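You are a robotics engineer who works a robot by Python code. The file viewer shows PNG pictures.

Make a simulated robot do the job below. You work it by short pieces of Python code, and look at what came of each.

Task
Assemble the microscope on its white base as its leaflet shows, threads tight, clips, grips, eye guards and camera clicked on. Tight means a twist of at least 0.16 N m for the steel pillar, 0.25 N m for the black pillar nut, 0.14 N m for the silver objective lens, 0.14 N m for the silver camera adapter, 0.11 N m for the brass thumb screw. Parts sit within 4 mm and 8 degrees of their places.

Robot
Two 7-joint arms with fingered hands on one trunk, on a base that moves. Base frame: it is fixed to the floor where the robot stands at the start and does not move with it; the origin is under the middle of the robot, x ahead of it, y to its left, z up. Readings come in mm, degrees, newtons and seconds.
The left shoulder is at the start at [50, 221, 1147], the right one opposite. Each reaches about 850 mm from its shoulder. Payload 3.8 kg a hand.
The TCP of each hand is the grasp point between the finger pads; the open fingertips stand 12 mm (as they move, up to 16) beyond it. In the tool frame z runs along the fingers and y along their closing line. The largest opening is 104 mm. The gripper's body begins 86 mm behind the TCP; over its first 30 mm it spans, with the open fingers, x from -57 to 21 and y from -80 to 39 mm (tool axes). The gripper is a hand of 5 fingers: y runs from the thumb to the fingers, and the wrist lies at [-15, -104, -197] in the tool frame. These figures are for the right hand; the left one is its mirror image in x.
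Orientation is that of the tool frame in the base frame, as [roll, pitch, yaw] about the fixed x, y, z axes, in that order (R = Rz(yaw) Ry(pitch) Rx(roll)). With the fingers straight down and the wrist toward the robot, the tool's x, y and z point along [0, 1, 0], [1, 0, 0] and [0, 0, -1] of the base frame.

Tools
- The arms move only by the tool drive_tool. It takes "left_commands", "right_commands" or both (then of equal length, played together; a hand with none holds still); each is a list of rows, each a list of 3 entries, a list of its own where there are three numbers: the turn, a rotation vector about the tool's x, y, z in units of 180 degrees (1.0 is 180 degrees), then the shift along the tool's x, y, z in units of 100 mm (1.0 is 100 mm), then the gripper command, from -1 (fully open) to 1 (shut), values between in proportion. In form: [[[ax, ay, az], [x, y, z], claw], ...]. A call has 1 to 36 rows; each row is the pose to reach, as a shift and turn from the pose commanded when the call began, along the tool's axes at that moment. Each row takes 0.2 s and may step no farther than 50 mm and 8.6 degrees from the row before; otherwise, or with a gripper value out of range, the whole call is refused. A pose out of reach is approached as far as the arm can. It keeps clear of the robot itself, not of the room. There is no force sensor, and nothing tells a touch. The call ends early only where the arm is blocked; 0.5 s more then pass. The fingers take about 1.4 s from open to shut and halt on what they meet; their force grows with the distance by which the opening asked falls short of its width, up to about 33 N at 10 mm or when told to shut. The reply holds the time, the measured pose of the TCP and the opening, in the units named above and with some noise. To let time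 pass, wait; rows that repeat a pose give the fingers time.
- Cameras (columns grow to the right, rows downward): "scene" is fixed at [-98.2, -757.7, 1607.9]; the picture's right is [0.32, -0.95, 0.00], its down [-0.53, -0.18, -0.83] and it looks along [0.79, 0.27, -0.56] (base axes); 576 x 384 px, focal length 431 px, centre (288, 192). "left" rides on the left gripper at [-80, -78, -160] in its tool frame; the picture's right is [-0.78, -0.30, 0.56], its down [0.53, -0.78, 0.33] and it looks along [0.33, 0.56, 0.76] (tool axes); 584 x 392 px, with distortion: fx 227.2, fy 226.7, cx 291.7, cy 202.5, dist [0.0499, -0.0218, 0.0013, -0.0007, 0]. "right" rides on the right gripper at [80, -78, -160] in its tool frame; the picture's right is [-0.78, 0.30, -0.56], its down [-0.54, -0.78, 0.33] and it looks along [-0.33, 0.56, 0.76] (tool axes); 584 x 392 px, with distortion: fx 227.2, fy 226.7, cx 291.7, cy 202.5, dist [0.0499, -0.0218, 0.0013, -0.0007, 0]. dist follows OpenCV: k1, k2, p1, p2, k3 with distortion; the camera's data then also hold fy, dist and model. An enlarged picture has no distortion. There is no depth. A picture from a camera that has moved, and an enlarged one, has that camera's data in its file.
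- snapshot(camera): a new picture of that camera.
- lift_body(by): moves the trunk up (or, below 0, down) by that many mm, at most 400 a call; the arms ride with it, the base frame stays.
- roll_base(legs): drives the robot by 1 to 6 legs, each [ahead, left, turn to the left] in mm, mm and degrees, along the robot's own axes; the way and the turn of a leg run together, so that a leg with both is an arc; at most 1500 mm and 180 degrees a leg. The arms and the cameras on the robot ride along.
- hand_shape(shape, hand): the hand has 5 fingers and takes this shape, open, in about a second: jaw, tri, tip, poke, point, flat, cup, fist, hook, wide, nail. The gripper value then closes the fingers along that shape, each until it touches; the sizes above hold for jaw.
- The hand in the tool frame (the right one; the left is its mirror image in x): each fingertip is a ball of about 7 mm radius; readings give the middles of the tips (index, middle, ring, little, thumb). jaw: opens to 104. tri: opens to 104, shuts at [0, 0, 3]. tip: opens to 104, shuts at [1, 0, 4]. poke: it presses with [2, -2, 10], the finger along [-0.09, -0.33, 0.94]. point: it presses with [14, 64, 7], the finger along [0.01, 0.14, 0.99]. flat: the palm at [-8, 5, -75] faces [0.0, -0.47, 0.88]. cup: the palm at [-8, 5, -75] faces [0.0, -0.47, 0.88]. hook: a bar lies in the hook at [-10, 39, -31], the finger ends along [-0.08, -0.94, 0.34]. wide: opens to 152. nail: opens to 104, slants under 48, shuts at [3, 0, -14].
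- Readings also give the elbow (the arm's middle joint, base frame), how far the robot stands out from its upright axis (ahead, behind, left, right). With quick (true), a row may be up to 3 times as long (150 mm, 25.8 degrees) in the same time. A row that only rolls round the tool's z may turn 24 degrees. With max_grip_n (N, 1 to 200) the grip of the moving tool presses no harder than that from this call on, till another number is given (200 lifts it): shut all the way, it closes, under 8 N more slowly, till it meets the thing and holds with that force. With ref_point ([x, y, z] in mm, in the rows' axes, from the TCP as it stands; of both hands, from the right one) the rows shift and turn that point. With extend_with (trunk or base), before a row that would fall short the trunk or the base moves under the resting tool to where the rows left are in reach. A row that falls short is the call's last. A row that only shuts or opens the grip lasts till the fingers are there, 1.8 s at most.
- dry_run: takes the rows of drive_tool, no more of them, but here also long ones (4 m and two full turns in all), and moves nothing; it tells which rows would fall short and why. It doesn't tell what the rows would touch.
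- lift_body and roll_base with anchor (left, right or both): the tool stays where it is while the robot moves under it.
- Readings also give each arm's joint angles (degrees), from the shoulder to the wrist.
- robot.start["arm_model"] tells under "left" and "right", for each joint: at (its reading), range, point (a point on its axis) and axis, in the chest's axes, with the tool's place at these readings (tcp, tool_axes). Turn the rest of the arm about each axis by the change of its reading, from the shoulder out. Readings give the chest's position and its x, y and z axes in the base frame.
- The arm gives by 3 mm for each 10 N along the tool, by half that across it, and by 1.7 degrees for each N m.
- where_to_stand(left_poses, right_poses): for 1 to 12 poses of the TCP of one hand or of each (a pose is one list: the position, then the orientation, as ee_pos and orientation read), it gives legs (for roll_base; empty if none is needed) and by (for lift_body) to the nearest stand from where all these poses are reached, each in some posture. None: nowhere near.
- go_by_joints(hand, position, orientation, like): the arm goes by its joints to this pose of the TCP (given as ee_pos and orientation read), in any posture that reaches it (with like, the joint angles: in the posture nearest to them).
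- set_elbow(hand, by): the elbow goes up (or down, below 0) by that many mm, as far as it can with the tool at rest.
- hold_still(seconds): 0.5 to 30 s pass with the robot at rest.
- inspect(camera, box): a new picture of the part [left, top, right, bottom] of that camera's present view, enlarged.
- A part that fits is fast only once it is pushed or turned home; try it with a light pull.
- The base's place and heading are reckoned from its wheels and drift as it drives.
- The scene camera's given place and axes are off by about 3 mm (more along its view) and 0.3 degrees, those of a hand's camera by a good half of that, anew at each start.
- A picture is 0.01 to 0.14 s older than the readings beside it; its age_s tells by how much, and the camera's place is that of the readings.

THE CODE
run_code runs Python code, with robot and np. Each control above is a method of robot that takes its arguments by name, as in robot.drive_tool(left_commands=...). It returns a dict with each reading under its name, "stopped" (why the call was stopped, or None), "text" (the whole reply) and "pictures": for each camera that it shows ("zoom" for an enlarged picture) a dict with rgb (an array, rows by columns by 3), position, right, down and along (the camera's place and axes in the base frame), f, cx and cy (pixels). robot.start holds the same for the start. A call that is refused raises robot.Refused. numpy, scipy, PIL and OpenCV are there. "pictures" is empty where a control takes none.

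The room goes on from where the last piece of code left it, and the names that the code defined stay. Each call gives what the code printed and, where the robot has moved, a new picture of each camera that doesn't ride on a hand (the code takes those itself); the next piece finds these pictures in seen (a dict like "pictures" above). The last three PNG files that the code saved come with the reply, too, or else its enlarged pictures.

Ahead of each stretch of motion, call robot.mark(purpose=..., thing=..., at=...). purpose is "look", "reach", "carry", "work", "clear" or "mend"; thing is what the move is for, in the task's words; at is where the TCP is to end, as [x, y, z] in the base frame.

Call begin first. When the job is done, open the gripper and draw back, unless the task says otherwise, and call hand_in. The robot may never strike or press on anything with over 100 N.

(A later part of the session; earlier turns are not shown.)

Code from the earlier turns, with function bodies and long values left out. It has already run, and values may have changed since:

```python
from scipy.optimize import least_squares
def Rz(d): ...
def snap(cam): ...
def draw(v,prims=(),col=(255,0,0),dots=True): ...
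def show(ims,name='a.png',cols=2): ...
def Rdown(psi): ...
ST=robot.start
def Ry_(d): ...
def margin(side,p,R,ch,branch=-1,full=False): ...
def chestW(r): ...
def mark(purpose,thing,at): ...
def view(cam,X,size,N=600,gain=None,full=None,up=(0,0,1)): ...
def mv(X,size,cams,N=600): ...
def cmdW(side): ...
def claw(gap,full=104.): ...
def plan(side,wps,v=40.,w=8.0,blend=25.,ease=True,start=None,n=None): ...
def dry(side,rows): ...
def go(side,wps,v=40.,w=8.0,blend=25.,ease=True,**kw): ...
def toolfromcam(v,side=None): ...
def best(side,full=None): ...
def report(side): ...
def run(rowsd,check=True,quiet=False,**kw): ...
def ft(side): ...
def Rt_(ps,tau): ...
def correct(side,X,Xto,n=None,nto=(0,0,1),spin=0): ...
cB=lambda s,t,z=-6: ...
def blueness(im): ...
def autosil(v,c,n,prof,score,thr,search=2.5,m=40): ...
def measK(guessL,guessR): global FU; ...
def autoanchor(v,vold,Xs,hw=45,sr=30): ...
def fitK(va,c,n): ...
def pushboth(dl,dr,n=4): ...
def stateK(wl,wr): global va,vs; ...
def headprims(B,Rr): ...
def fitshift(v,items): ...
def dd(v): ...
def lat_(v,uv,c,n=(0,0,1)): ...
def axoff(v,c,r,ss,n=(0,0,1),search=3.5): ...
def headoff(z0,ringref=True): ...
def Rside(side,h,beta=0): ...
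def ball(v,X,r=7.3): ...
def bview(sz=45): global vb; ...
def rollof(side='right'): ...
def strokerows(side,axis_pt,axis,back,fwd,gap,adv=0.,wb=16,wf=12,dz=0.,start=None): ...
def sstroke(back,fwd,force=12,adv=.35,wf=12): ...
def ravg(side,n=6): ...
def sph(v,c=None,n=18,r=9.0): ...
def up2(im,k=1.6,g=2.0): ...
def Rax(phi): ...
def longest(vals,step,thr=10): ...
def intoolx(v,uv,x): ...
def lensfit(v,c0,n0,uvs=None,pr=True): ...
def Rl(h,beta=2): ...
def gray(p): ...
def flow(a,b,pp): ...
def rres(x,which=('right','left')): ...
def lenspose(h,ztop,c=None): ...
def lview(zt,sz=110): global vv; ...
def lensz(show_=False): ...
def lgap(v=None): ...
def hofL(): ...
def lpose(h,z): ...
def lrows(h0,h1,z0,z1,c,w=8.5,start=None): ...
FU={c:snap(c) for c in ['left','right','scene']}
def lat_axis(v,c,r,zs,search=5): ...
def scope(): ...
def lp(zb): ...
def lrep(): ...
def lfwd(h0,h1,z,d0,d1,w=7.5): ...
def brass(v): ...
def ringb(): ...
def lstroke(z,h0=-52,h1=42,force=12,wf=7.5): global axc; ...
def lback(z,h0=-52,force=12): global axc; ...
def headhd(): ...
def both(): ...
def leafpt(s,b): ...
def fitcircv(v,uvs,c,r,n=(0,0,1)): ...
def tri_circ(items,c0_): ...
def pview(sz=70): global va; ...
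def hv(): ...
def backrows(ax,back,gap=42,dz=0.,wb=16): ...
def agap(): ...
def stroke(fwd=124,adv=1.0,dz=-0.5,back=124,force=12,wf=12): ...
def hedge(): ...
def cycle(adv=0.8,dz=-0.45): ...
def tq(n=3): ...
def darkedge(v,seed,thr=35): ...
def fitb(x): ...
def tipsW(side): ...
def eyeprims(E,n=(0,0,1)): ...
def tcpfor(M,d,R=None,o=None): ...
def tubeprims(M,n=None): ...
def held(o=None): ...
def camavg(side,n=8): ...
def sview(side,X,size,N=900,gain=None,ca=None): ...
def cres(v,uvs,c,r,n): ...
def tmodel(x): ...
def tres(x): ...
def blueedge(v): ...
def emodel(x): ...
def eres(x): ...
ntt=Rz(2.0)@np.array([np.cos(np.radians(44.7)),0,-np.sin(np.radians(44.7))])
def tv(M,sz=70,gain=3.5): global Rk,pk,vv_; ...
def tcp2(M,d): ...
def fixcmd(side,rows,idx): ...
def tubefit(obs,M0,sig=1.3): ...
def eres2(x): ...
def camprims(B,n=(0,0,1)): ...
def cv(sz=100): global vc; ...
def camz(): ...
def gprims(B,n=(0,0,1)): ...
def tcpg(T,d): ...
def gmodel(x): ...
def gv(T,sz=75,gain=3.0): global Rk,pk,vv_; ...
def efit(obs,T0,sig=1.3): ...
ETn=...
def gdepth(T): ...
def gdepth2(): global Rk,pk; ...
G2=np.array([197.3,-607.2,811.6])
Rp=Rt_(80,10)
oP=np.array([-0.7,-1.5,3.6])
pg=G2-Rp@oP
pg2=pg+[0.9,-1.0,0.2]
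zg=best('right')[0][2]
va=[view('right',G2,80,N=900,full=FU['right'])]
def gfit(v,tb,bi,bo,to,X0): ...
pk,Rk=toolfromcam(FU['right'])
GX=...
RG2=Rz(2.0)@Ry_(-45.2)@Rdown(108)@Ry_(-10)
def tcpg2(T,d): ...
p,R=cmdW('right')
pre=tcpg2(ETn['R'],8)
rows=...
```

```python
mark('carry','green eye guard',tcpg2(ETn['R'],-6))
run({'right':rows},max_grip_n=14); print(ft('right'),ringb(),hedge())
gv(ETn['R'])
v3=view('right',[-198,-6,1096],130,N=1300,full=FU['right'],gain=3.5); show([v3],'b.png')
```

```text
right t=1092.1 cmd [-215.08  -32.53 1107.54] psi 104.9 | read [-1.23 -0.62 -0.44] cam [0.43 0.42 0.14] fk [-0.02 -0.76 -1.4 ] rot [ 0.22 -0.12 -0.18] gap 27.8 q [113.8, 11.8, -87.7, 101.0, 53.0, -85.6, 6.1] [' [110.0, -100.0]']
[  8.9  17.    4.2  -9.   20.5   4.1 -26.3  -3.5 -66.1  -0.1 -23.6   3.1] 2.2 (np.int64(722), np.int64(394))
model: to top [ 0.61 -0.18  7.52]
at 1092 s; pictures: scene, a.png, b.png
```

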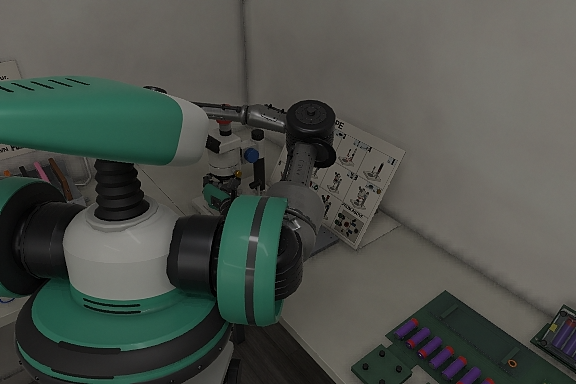

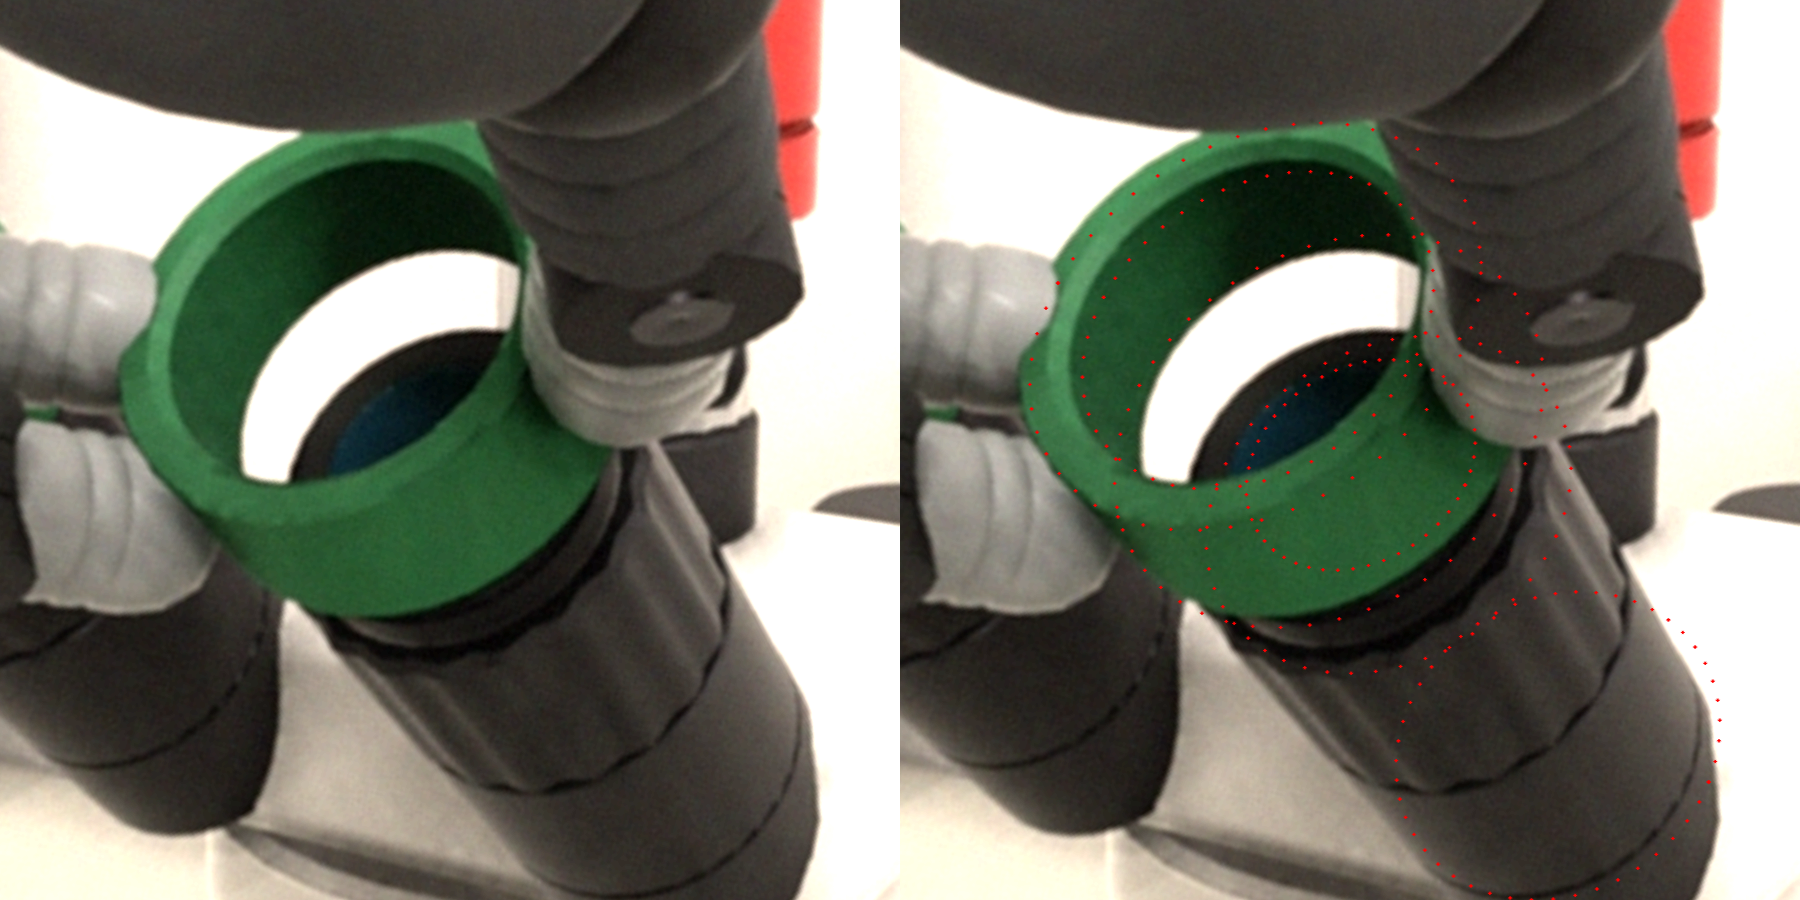

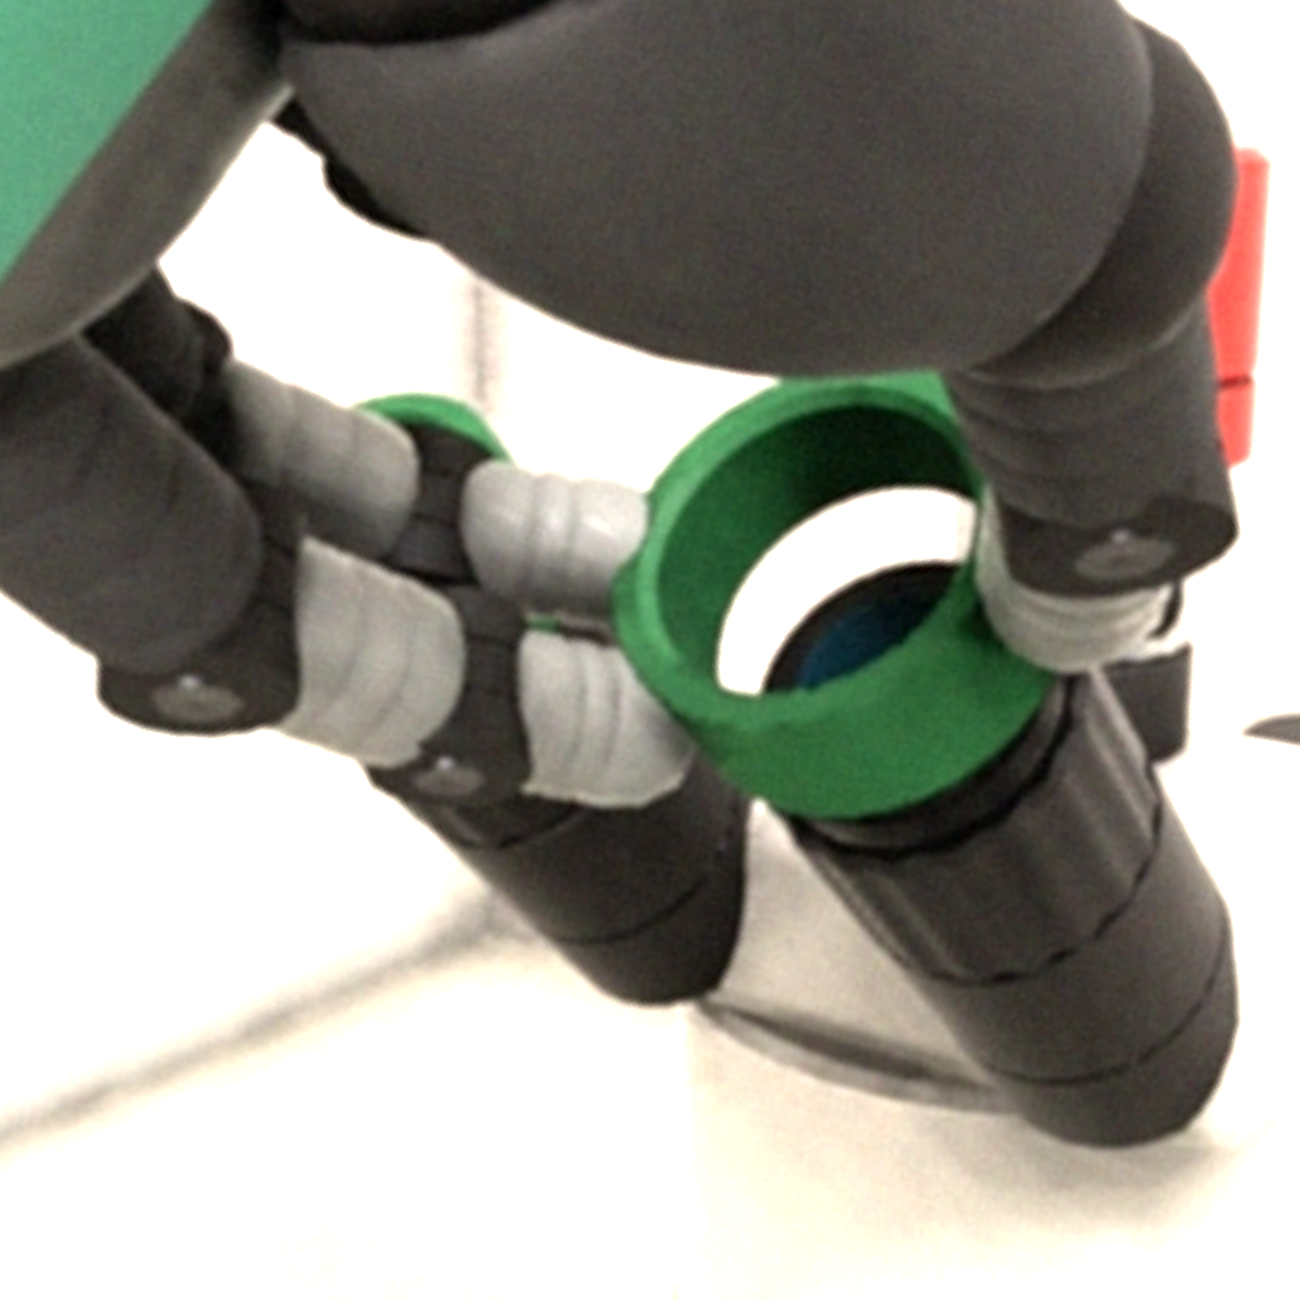

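```python
ETm=efit([(vv_,'R','s',[(289,480),(300,440),(335,393),(390,350),(450,330),(500,330)]),(vv_,'R','l',[(327,470),(340,435),(375,398),(420,373),(465,364)]),
 (v3,'R','g',[(1000,1075),(1050,1082),(1110,1072),(1165,1042),(1205,995),(1226,945)]),(v3,'L','g',[(560,942),(600,943),(650,925),(700,883)])],ETn)
GX=gfit(vv_,[(170,365),(185,305),(225,240),(290,187),(350,163),(400,160),(455,175),(500,212),(521,270),(505,345),(465,405),(400,453),(330,480),(275,484),(220,466),(182,425)],
 [(243,470),(242,430),(258,370),(300,312),(360,268),(420,251),(470,252),(515,265)],[(285,598),(330,614),(380,617),(440,605),(510,570),(565,523),(605,465)],[(160,258),(200,203),(250,160),(300,132)],GX)
Bh,nh=gmodel(GX); dd=ETm['R']-Bh; print('axial',dd@ntt,'lateral (tool)',Rk.T@(dd-ntt*(dd@ntt)),'tilt',np.degrees(Rk.T@(ntt+nh)))
```

```text
eyepiece shift [-1.14  1.75 -0.3 ] [-0.2  0.1  0.   0.1  0.1  0.  -0.2 -0.1 -0.2 -0.3 -0.1  0.4 -0.  -0.2 -0.1 -0.1  0.3  0.2  0.  -0.2 -0.4 -0.3  0.4 -0.1]
guard [-2.82 -4.85 13.36 -0.14  0.  ] [ 0.2  0.3  0.2  0.1 -0.   0.1  0.2  0.1 -0.   0.1  0.1  0.4  0.3  0.1 -0.   0.   0.   0.  -0.2 -0.2 -0.3 -0.1  0.1  0.  -0.  -0.1 -0.2 -0.2 -0.1 -0.2 -0.1
  0.2 -0.  -0.2 -0.3 -0.1  0.4  0. ]
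axial 7.398699690206726 lateral (tool) [ 0.88  0.75 -0.15] tilt [ 2.02  0.12 -0.32]
at 1092 s; pictures: none, as the robot has not moved
```

```python
pn,Rn=correct('right',Bh,ETm['R']+ntt*0.0,nh,-ntt)
go('right',[(pn-ntt*3.5,Rn,1.),(pn,Rn,1.)],v=4.0,blend=2,max_grip_n=16); gv(ETm['R'])
```

```text
right t=1093.2 cmd [-210.43  -31.81 1102.03] psi 105.0 | read [ 0.4  -0.33  0.47] cam [ 0.81  0.77 -0.06] fk [0.39 0.35 1.17] rot [0.04 0.01 0.25] gap 26.7 q [112.9, 12.6, -86.9, 100.1, 54.1, -84.5, 5.3] [' [110.0, -100.0]']
model: to top [ 0.21 -0.32 -0.45]
at 1093 s; pictures: scene, a.png
```

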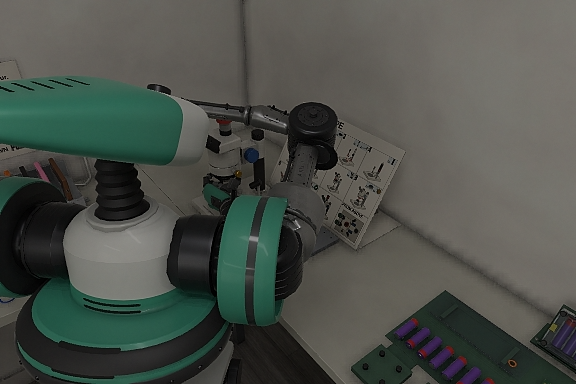

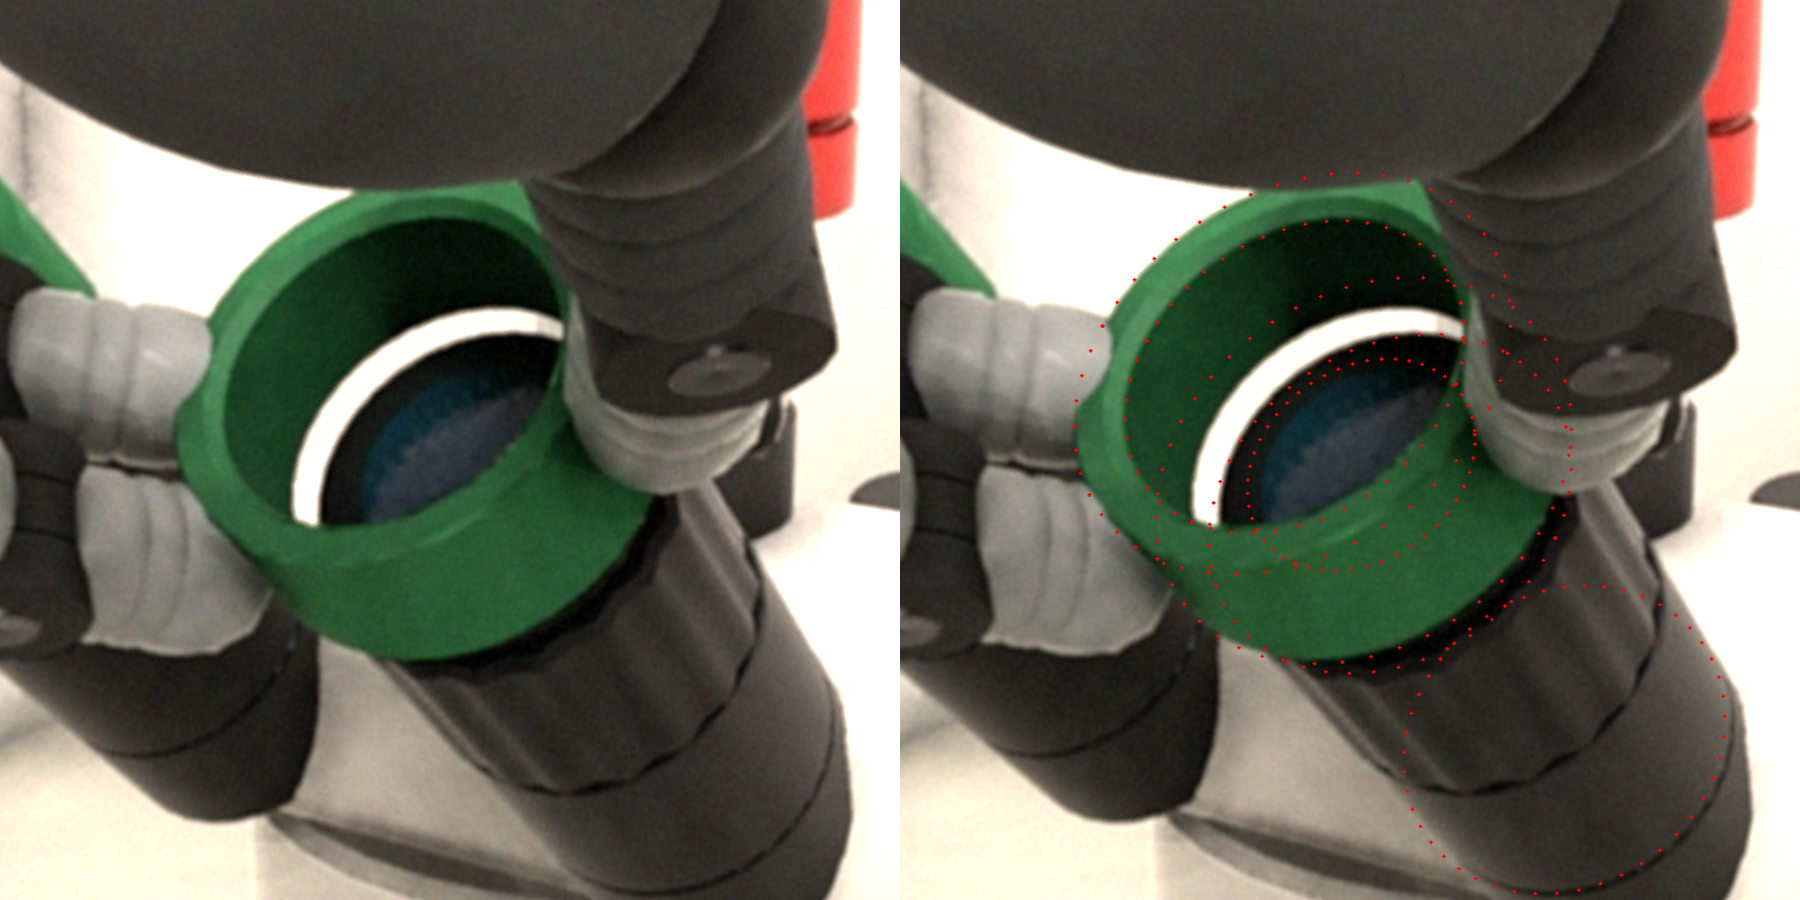

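```python
dc=FU['right']['position']-ETm['R']; dc-=ntt*(dc@ntt); dc/=np.linalg.norm(dc)
p,R=cmdW('right'); mark('work','green eye guard',p+ntt*10)
go('right',[(p+dc*.6+ntt*1.0,R,1.),(p+dc*.6+ntt*6.0,R,1.)],v=2.2,blend=0,max_grip_n=16); t_,v=gdepth2(); print(t_,ft('right'),ringb(),hedge()); gv(ETm['R']); show([v,hv()],'b.png')
```

```text
right t=1094.4 cmd [-206.41  -32.15 1097.55] psi 105.0 | read [-0.5  -0.57  1.55] cam [-0.17  0.7   2.54] fk [ 0.04 -0.17  1.1 ] rot [ 0.12 -0.01  0.28] gap 26.8 q [112.4, 13.1, -87.3, 100.3, 53.6, -84.1, 5.2] [' [110.0, -100.0]']
guard edge -1.00 | guard-seam 25.50 guard-groove 50.80 seam-groove 25.30 [  8.9  15.8   3.8  -7.5  21.2   4.1 -26.3  -3.5 -66.1  -1.5 -23.7   2.6] 2.2 (np.int64(722), np.int64(394))
model: to top [ 0.31  0.42 -3.97]
at 1094 s; pictures: scene, a.png, b.png
```

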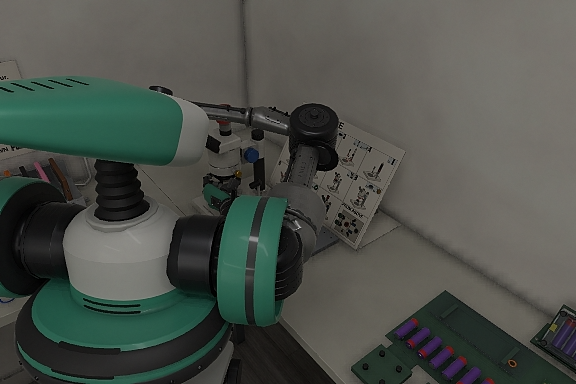

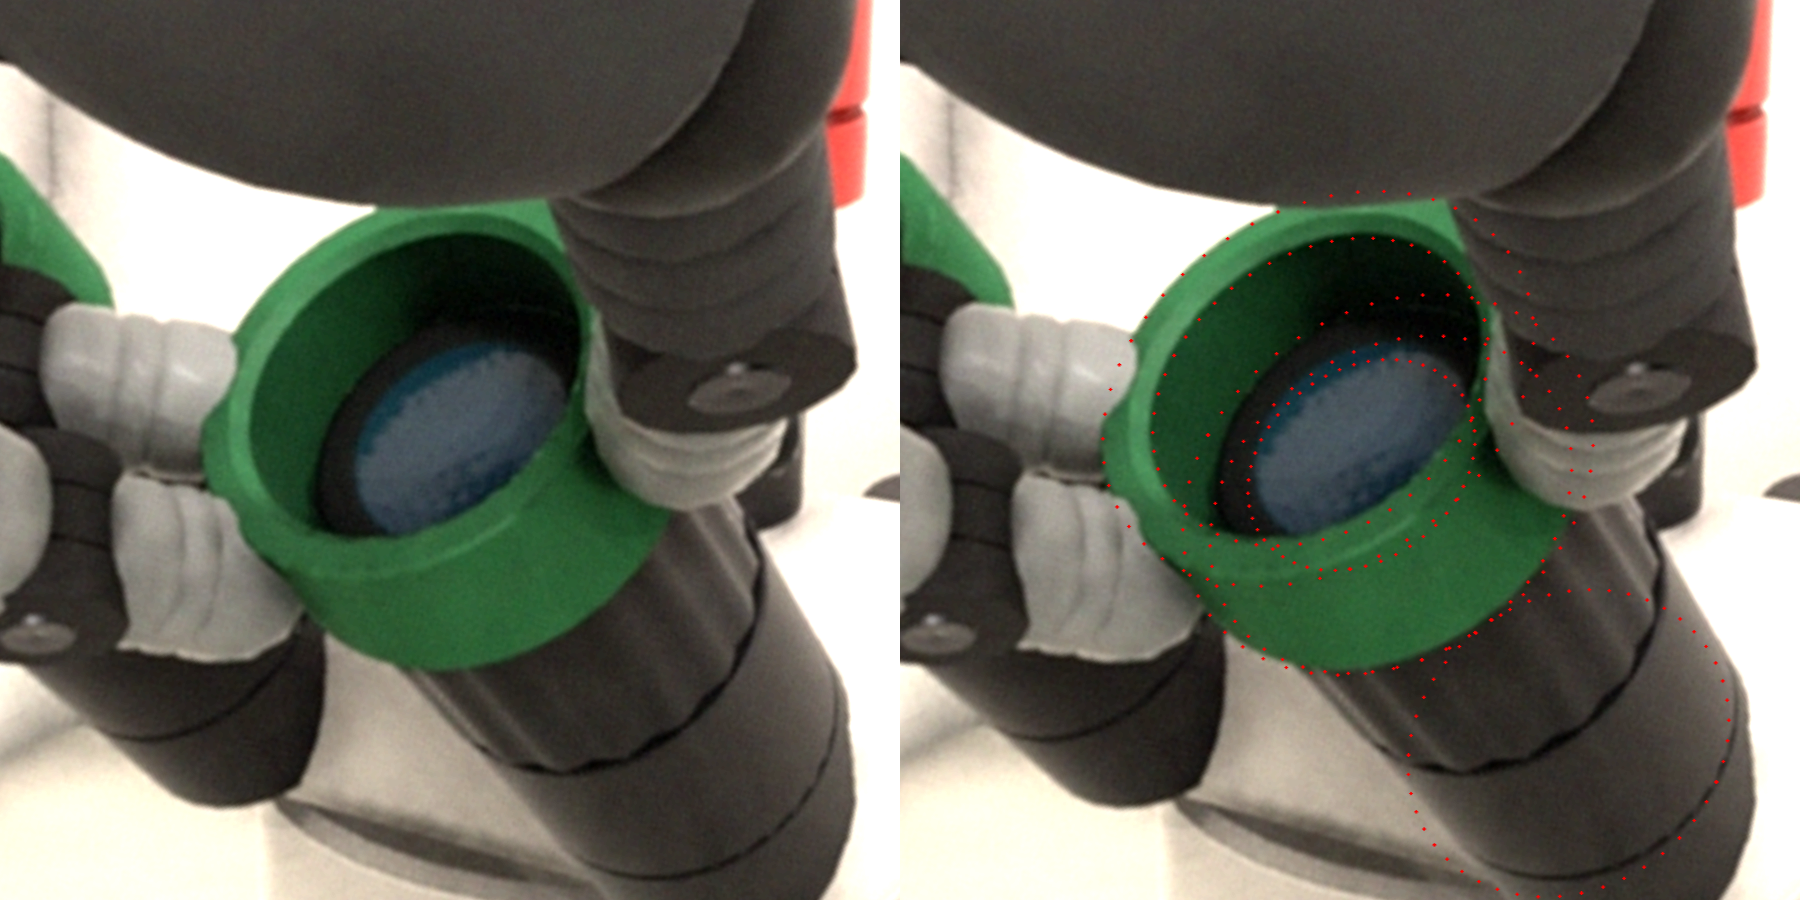

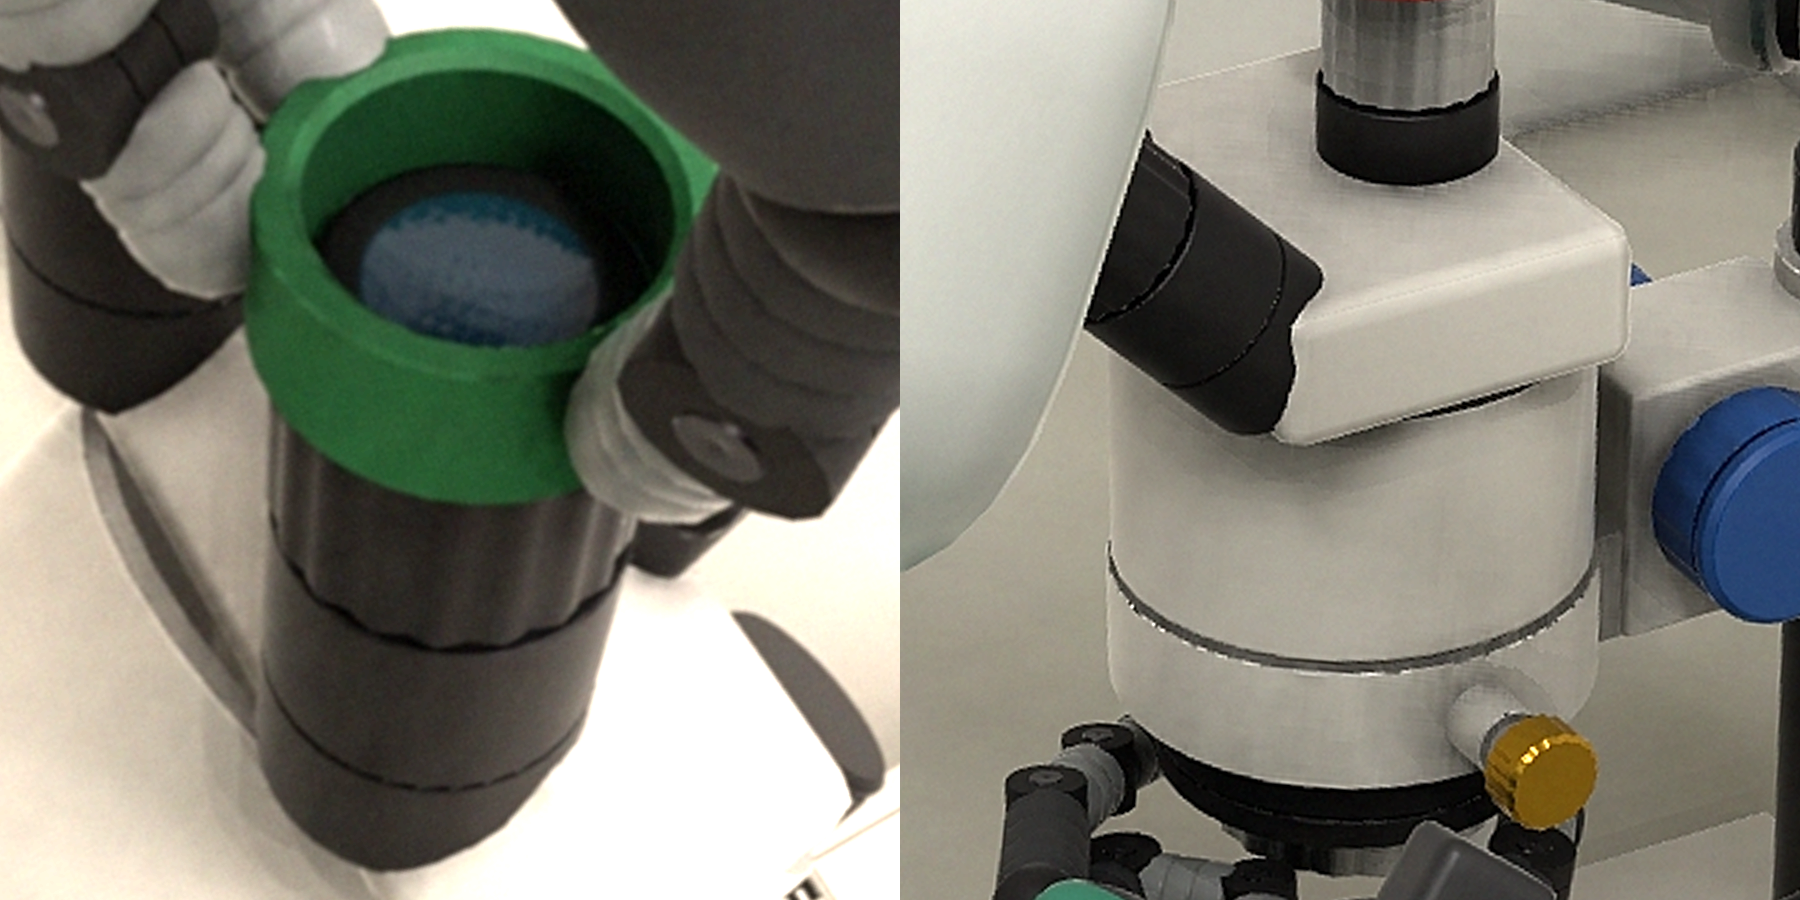

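```python
p,R=cmdW('right')
go('right',[(p+ntt*4.0,R,1.)],v=2.0,max_grip_n=18); t_,v=gdepth2(); print(t_,ft('right'),ringb(),hedge()); gv(ETm['R']); show([v,hv()],'b.png')
```

```text
right t=1095.5 cmd [-203.57  -32.05 1094.74] psi 105.0 | read [-2.74 -1.23  2.86] cam [-1.65  0.21  3.72] fk [-1.64  0.45  3.  ] rot [ 0.21 -0.12  0.37] gap 26.7 q [112.2, 13.5, -87.4, 100.6, 53.4, -83.9, 5.2] [' [110.0, -100.0]']
guard edge -1.45 | guard-seam 23.65 guard-groove 48.80 seam-groove 25.15 [  8.9  15.8   3.8  -9.   21.3   4.1 -26.3  -3.5 -66.1  -1.5 -23.7   2.6] 2.1 (np.int64(722), np.int64(394))
model: to top [-0.28  0.78 -6.  ]
at 1095 s; pictures: scene, a.png, b.png
```

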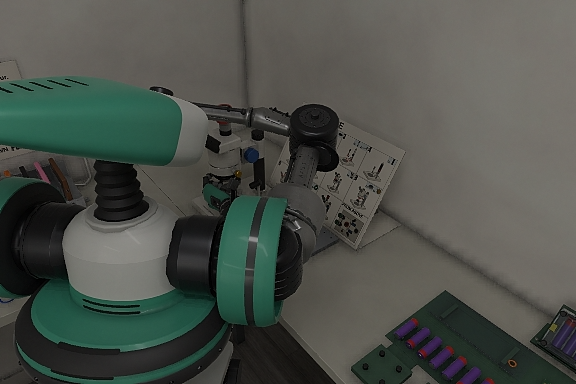

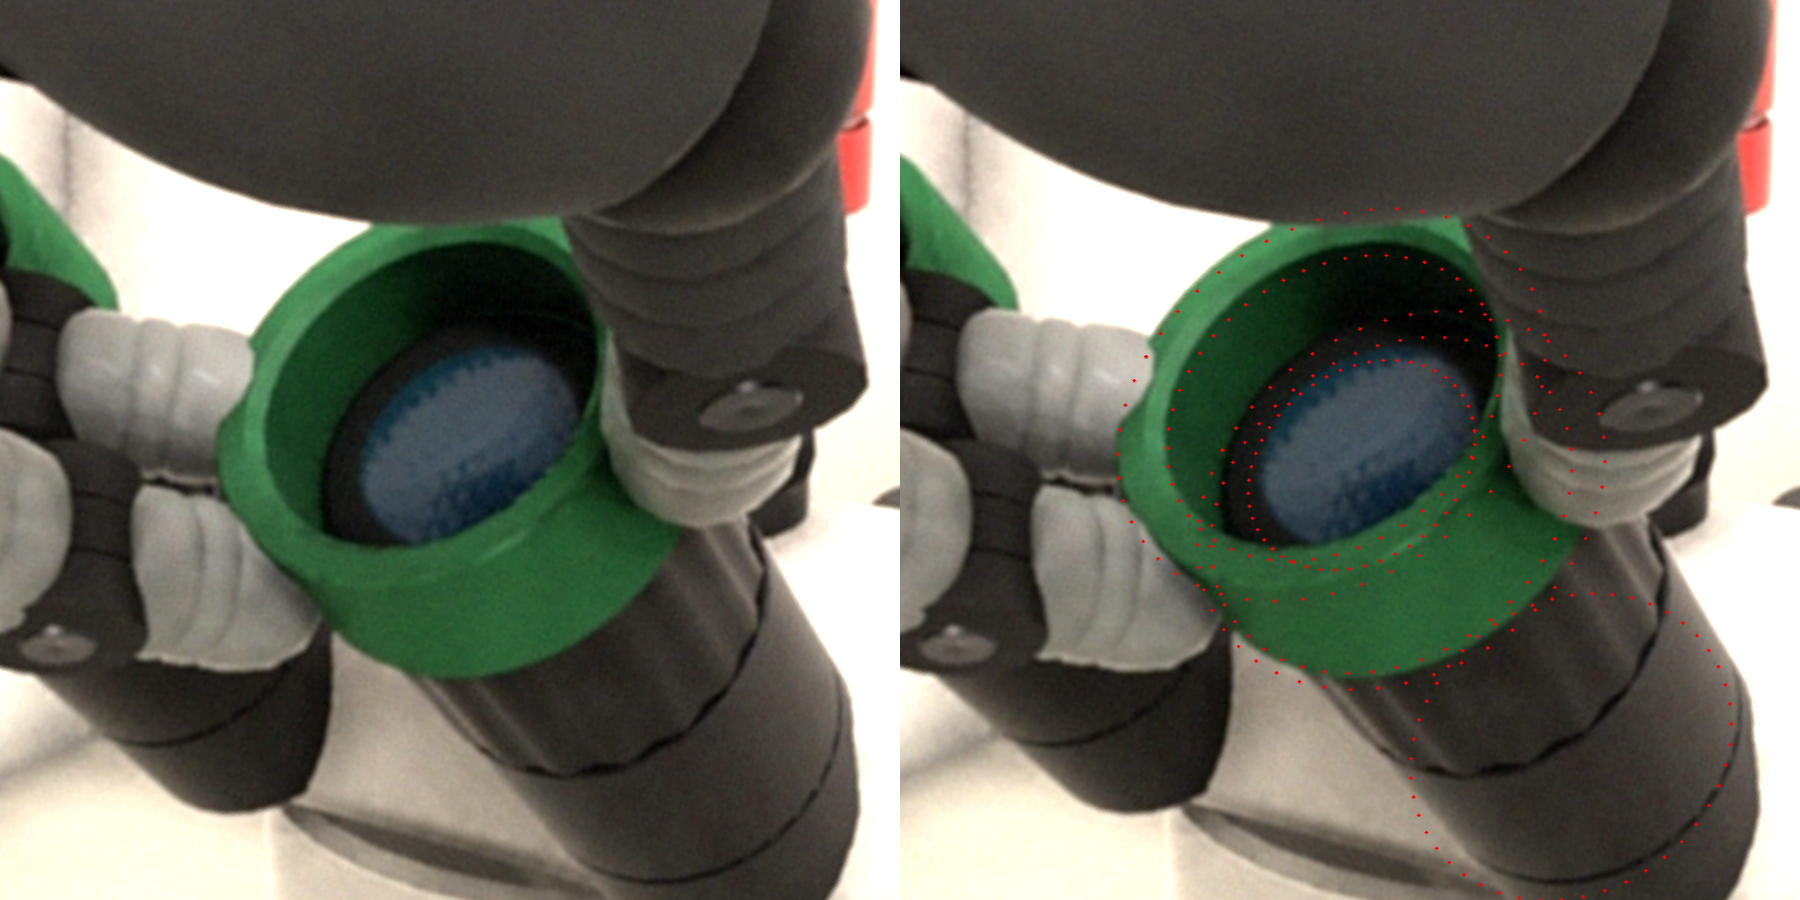

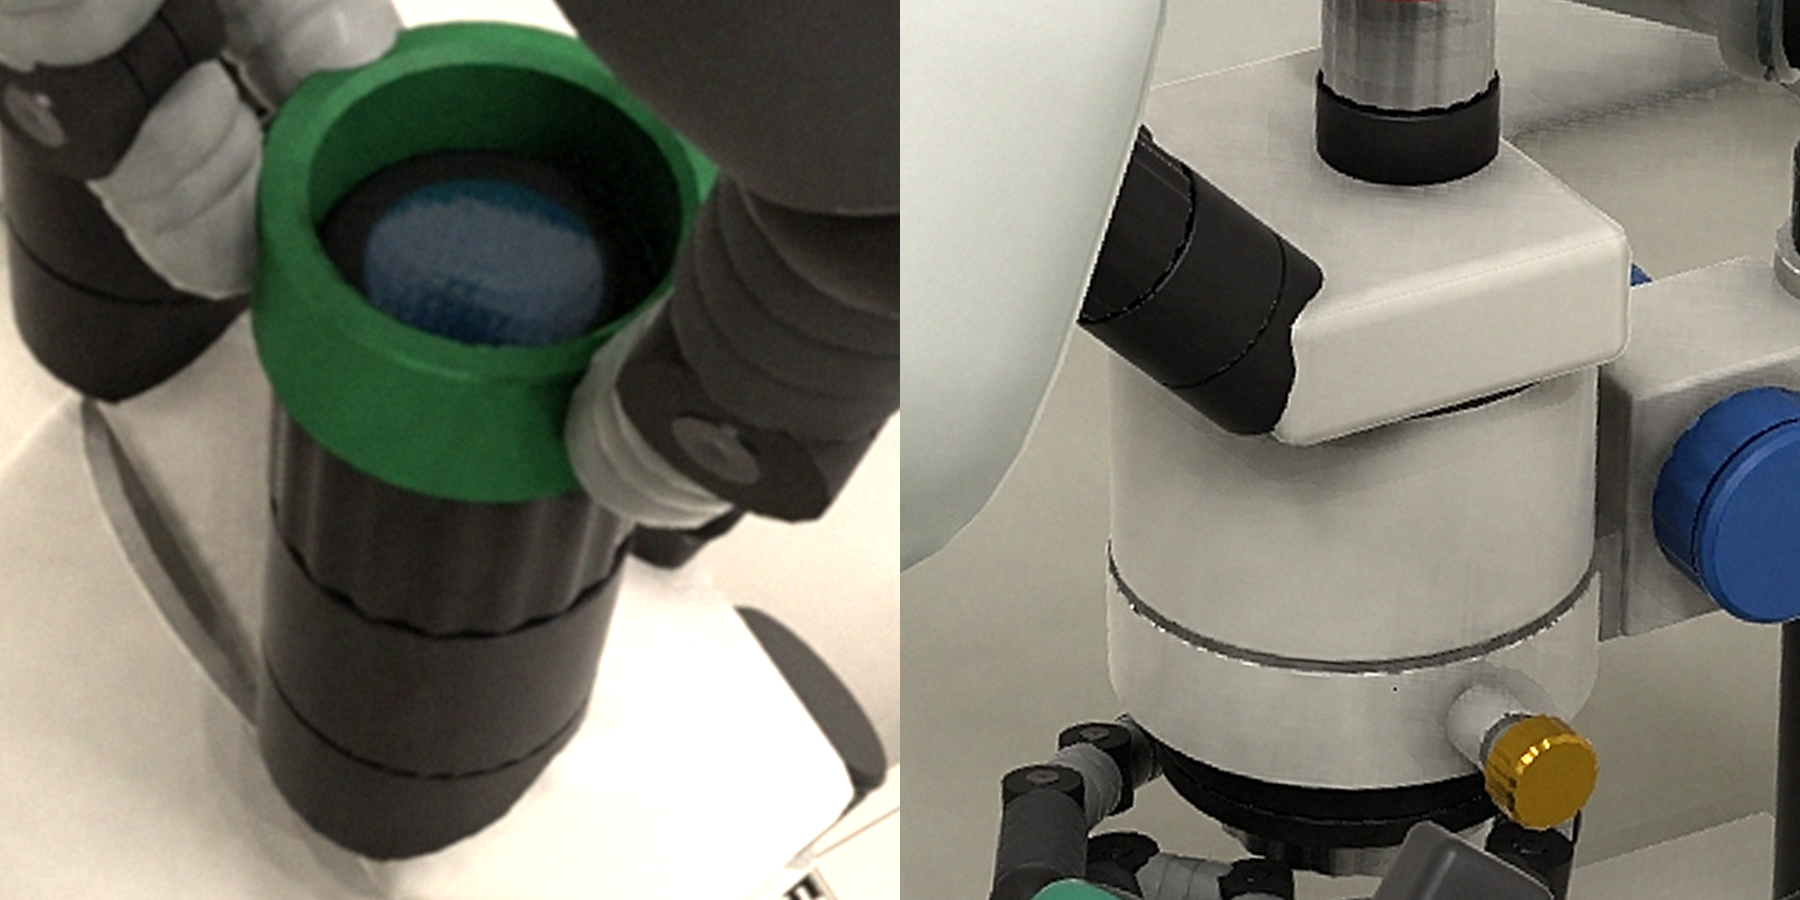

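```python
p,R=cmdW('right')
go('right',[(p+ntt*3.0,R,1.)],v=2.0,max_grip_n=18); t_,va1=gdepth2(); print(t_,ft('right'),ringb(),hedge())
PUSH_R=cmdW('right'); p,R=PUSH_R
if abs(hedge()[1]-394)<8:
    go('right',[(p-ntt*11.0,R,1.)],v=4.0,max_grip_n=18); t_,v=gdepth2(); print(t_,ft('right'),ringb(),hedge()); show([va1,v],'b.png')
```

```text
right t=1096.1 cmd [-201.43  -31.97 1092.63] psi 105.0 | read [-4.87 -1.3   4.57] cam [-3.13  1.18  6.23] fk [-4.39 -1.66  5.84] rot [ 0.34 -0.16  0.37] gap 26.7 q [112.1, 13.5, -87.4, 100.6, 53.2, -83.8, 5.2] [' [110.0, -100.0]']
guard edge -1.85 | guard-seam 23.70 guard-groove 48.95 seam-groove 25.25 [  8.2  16.5   4.1  -9.1  21.4   3.6 -26.3  -3.5 -66.1  -1.5 -23.7   2.6] 2.1 (np.int64(722), np.int64(394))
right t=1097.4 cmd [-209.25  -32.25 1100.37] psi 105.0 | read [ 1.68  0.89 -0.37] cam [0.81 0.31 0.97] fk [ 0.61  0.06 -0.42] rot [ 0.05 -0.04  0.16] gap 26.5 q [112.4, 12.8, -86.9, 100.3, 53.7, -84.6, 5.2] [' [70.0, -100.0]']
guard edge -0.75 | guard-seam 24.30 guard-groove 51.55 seam-groove 27.25 [  8.2  16.5   4.1  -8.8  21.4   4.1 -26.3  -3.5 -66.1   0.4 -24.2   2.3] 2.1 (np.int64(722), np.int64(394))
at 1097 s; pictures: scene, b.png
```

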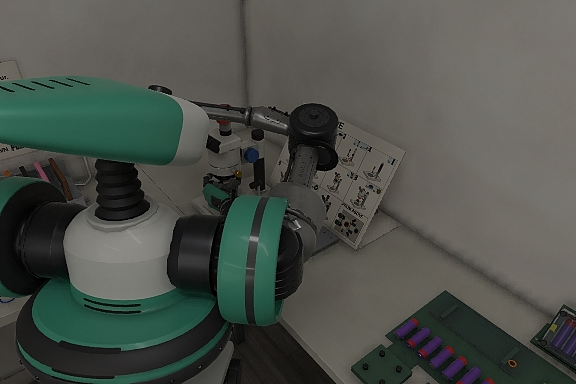

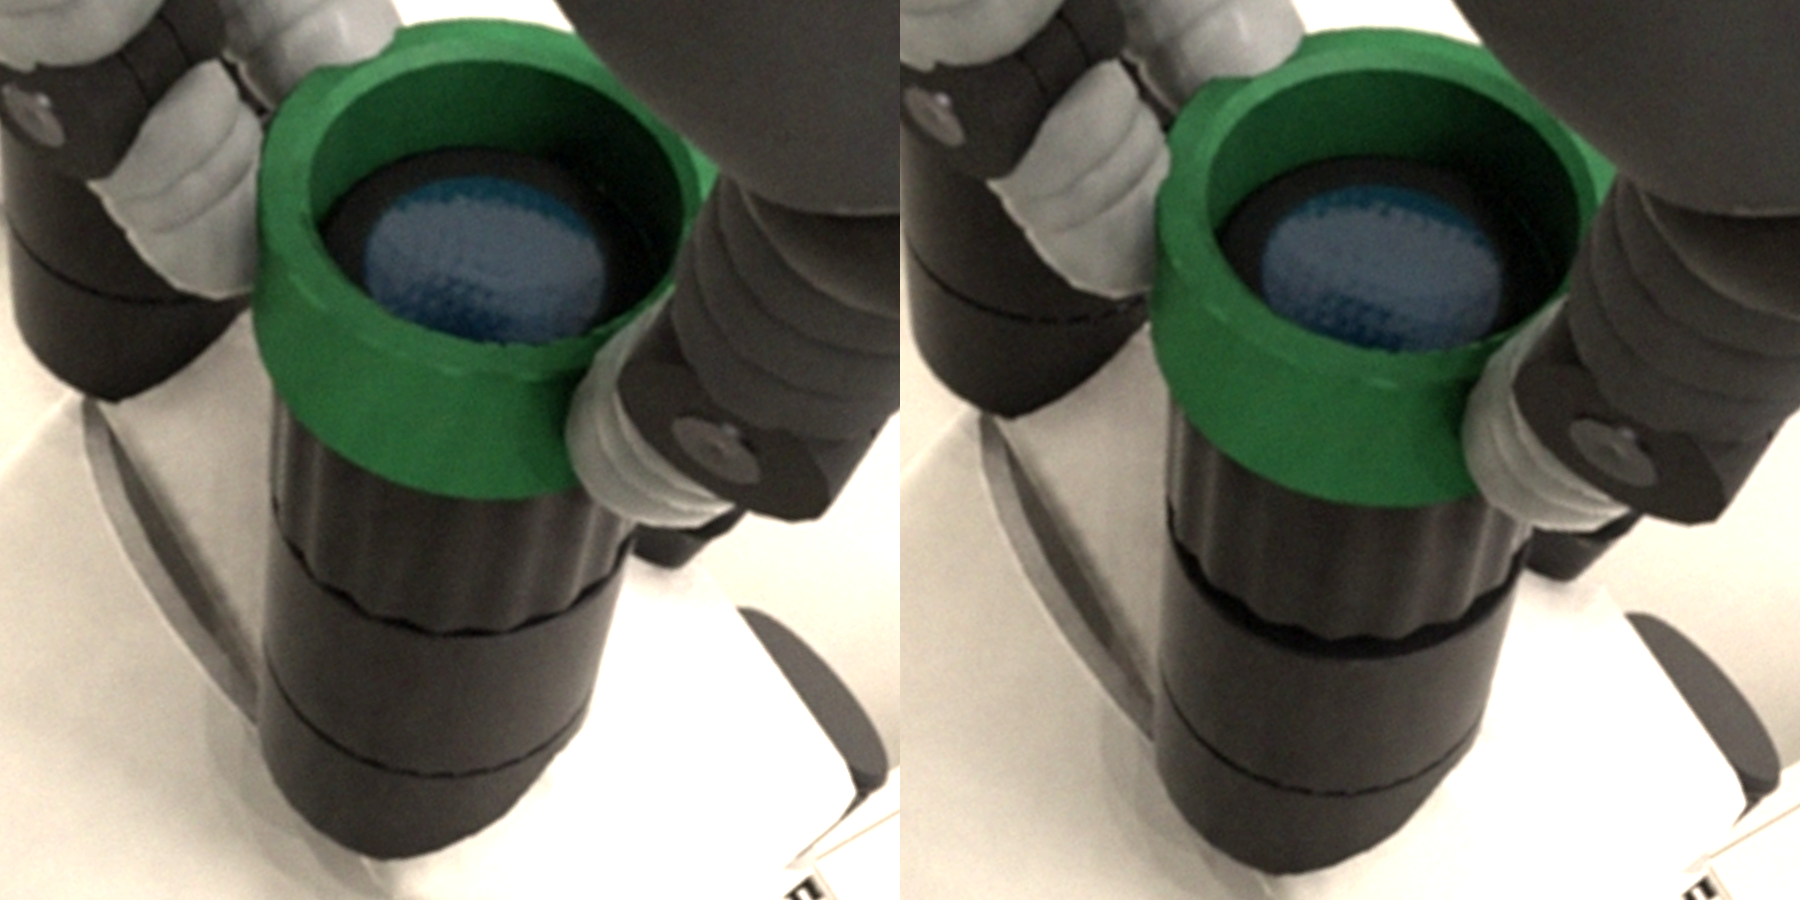

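```python
p,R=cmdW('right'); mark('work','green eye guard',p+ntt*6.5)
rows=plan('right',[(p+ntt*6.5,R,1.)],v=3.5); run({'right':rows},max_grip_n=18,quiet=True); print(gdepth2()[0])
p,R=cmdW('right'); pe=p-ntt*75+[0,-25,0]; mark('clear','green eye guard',pe)
rows=[(p-ntt*1.5,R,claw(42))]; rows+=plan('right',[(p-ntt*30,R,claw(44)),(pe,R,claw(56))],v=[14,25],blend=15,start=rows[-1])
print(dry('right',rows)[:30])
run({'right':rows},max_grip_n=18); print(ringb(),hedge(),camz())
FU.update({c:snap(c) for c in ['left','right','scene']})
show([view('right',[-190,0,1088],130,N=900,full=FU['right'],gain=3.0),view('left',[-111.7,4.4,935],150,N=900,full=FU['left'])],'a.png'); report('left')
```

```text
guard edge -1.50 | guard-seam 24.55 guard-groove 50.15 seam-groove 25.60
every row is in reach
right fi
right t=1100.2 cmd [-257.91  -58.95 1148.55] psi 105.0 | read [ 0.04 -1.1   1.15] cam [-1.04 -0.34  0.91] fk [-0.02 -1.72  1.9 ] rot [ 0.2 -0.   0.3] gap 54.6 q [119.1, 9.9, -81.7, 103.4, 60.7, -92.4, 8.0] [' [100.0, -100.0]']
2.1 (np.int64(731), np.int64(394)) (np.float64(-72.13), np.float64(-65.18))
left t=1100.2 cmd [-114.1     4.25  924.5 ] psi 131.0 | read [ 0.44 -0.44  1.1 ] cam [-1.63 -1.31 -0.39] fk [ 0.43 -1.8   1.25] rot [ 0.04 -0.04  0.16] gap 66.5 q [38.7, -2.6, -54.0, 76.2, -65.0, -86.9, 172.1] []
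at 1100 s; pictures: scene, a.png
```

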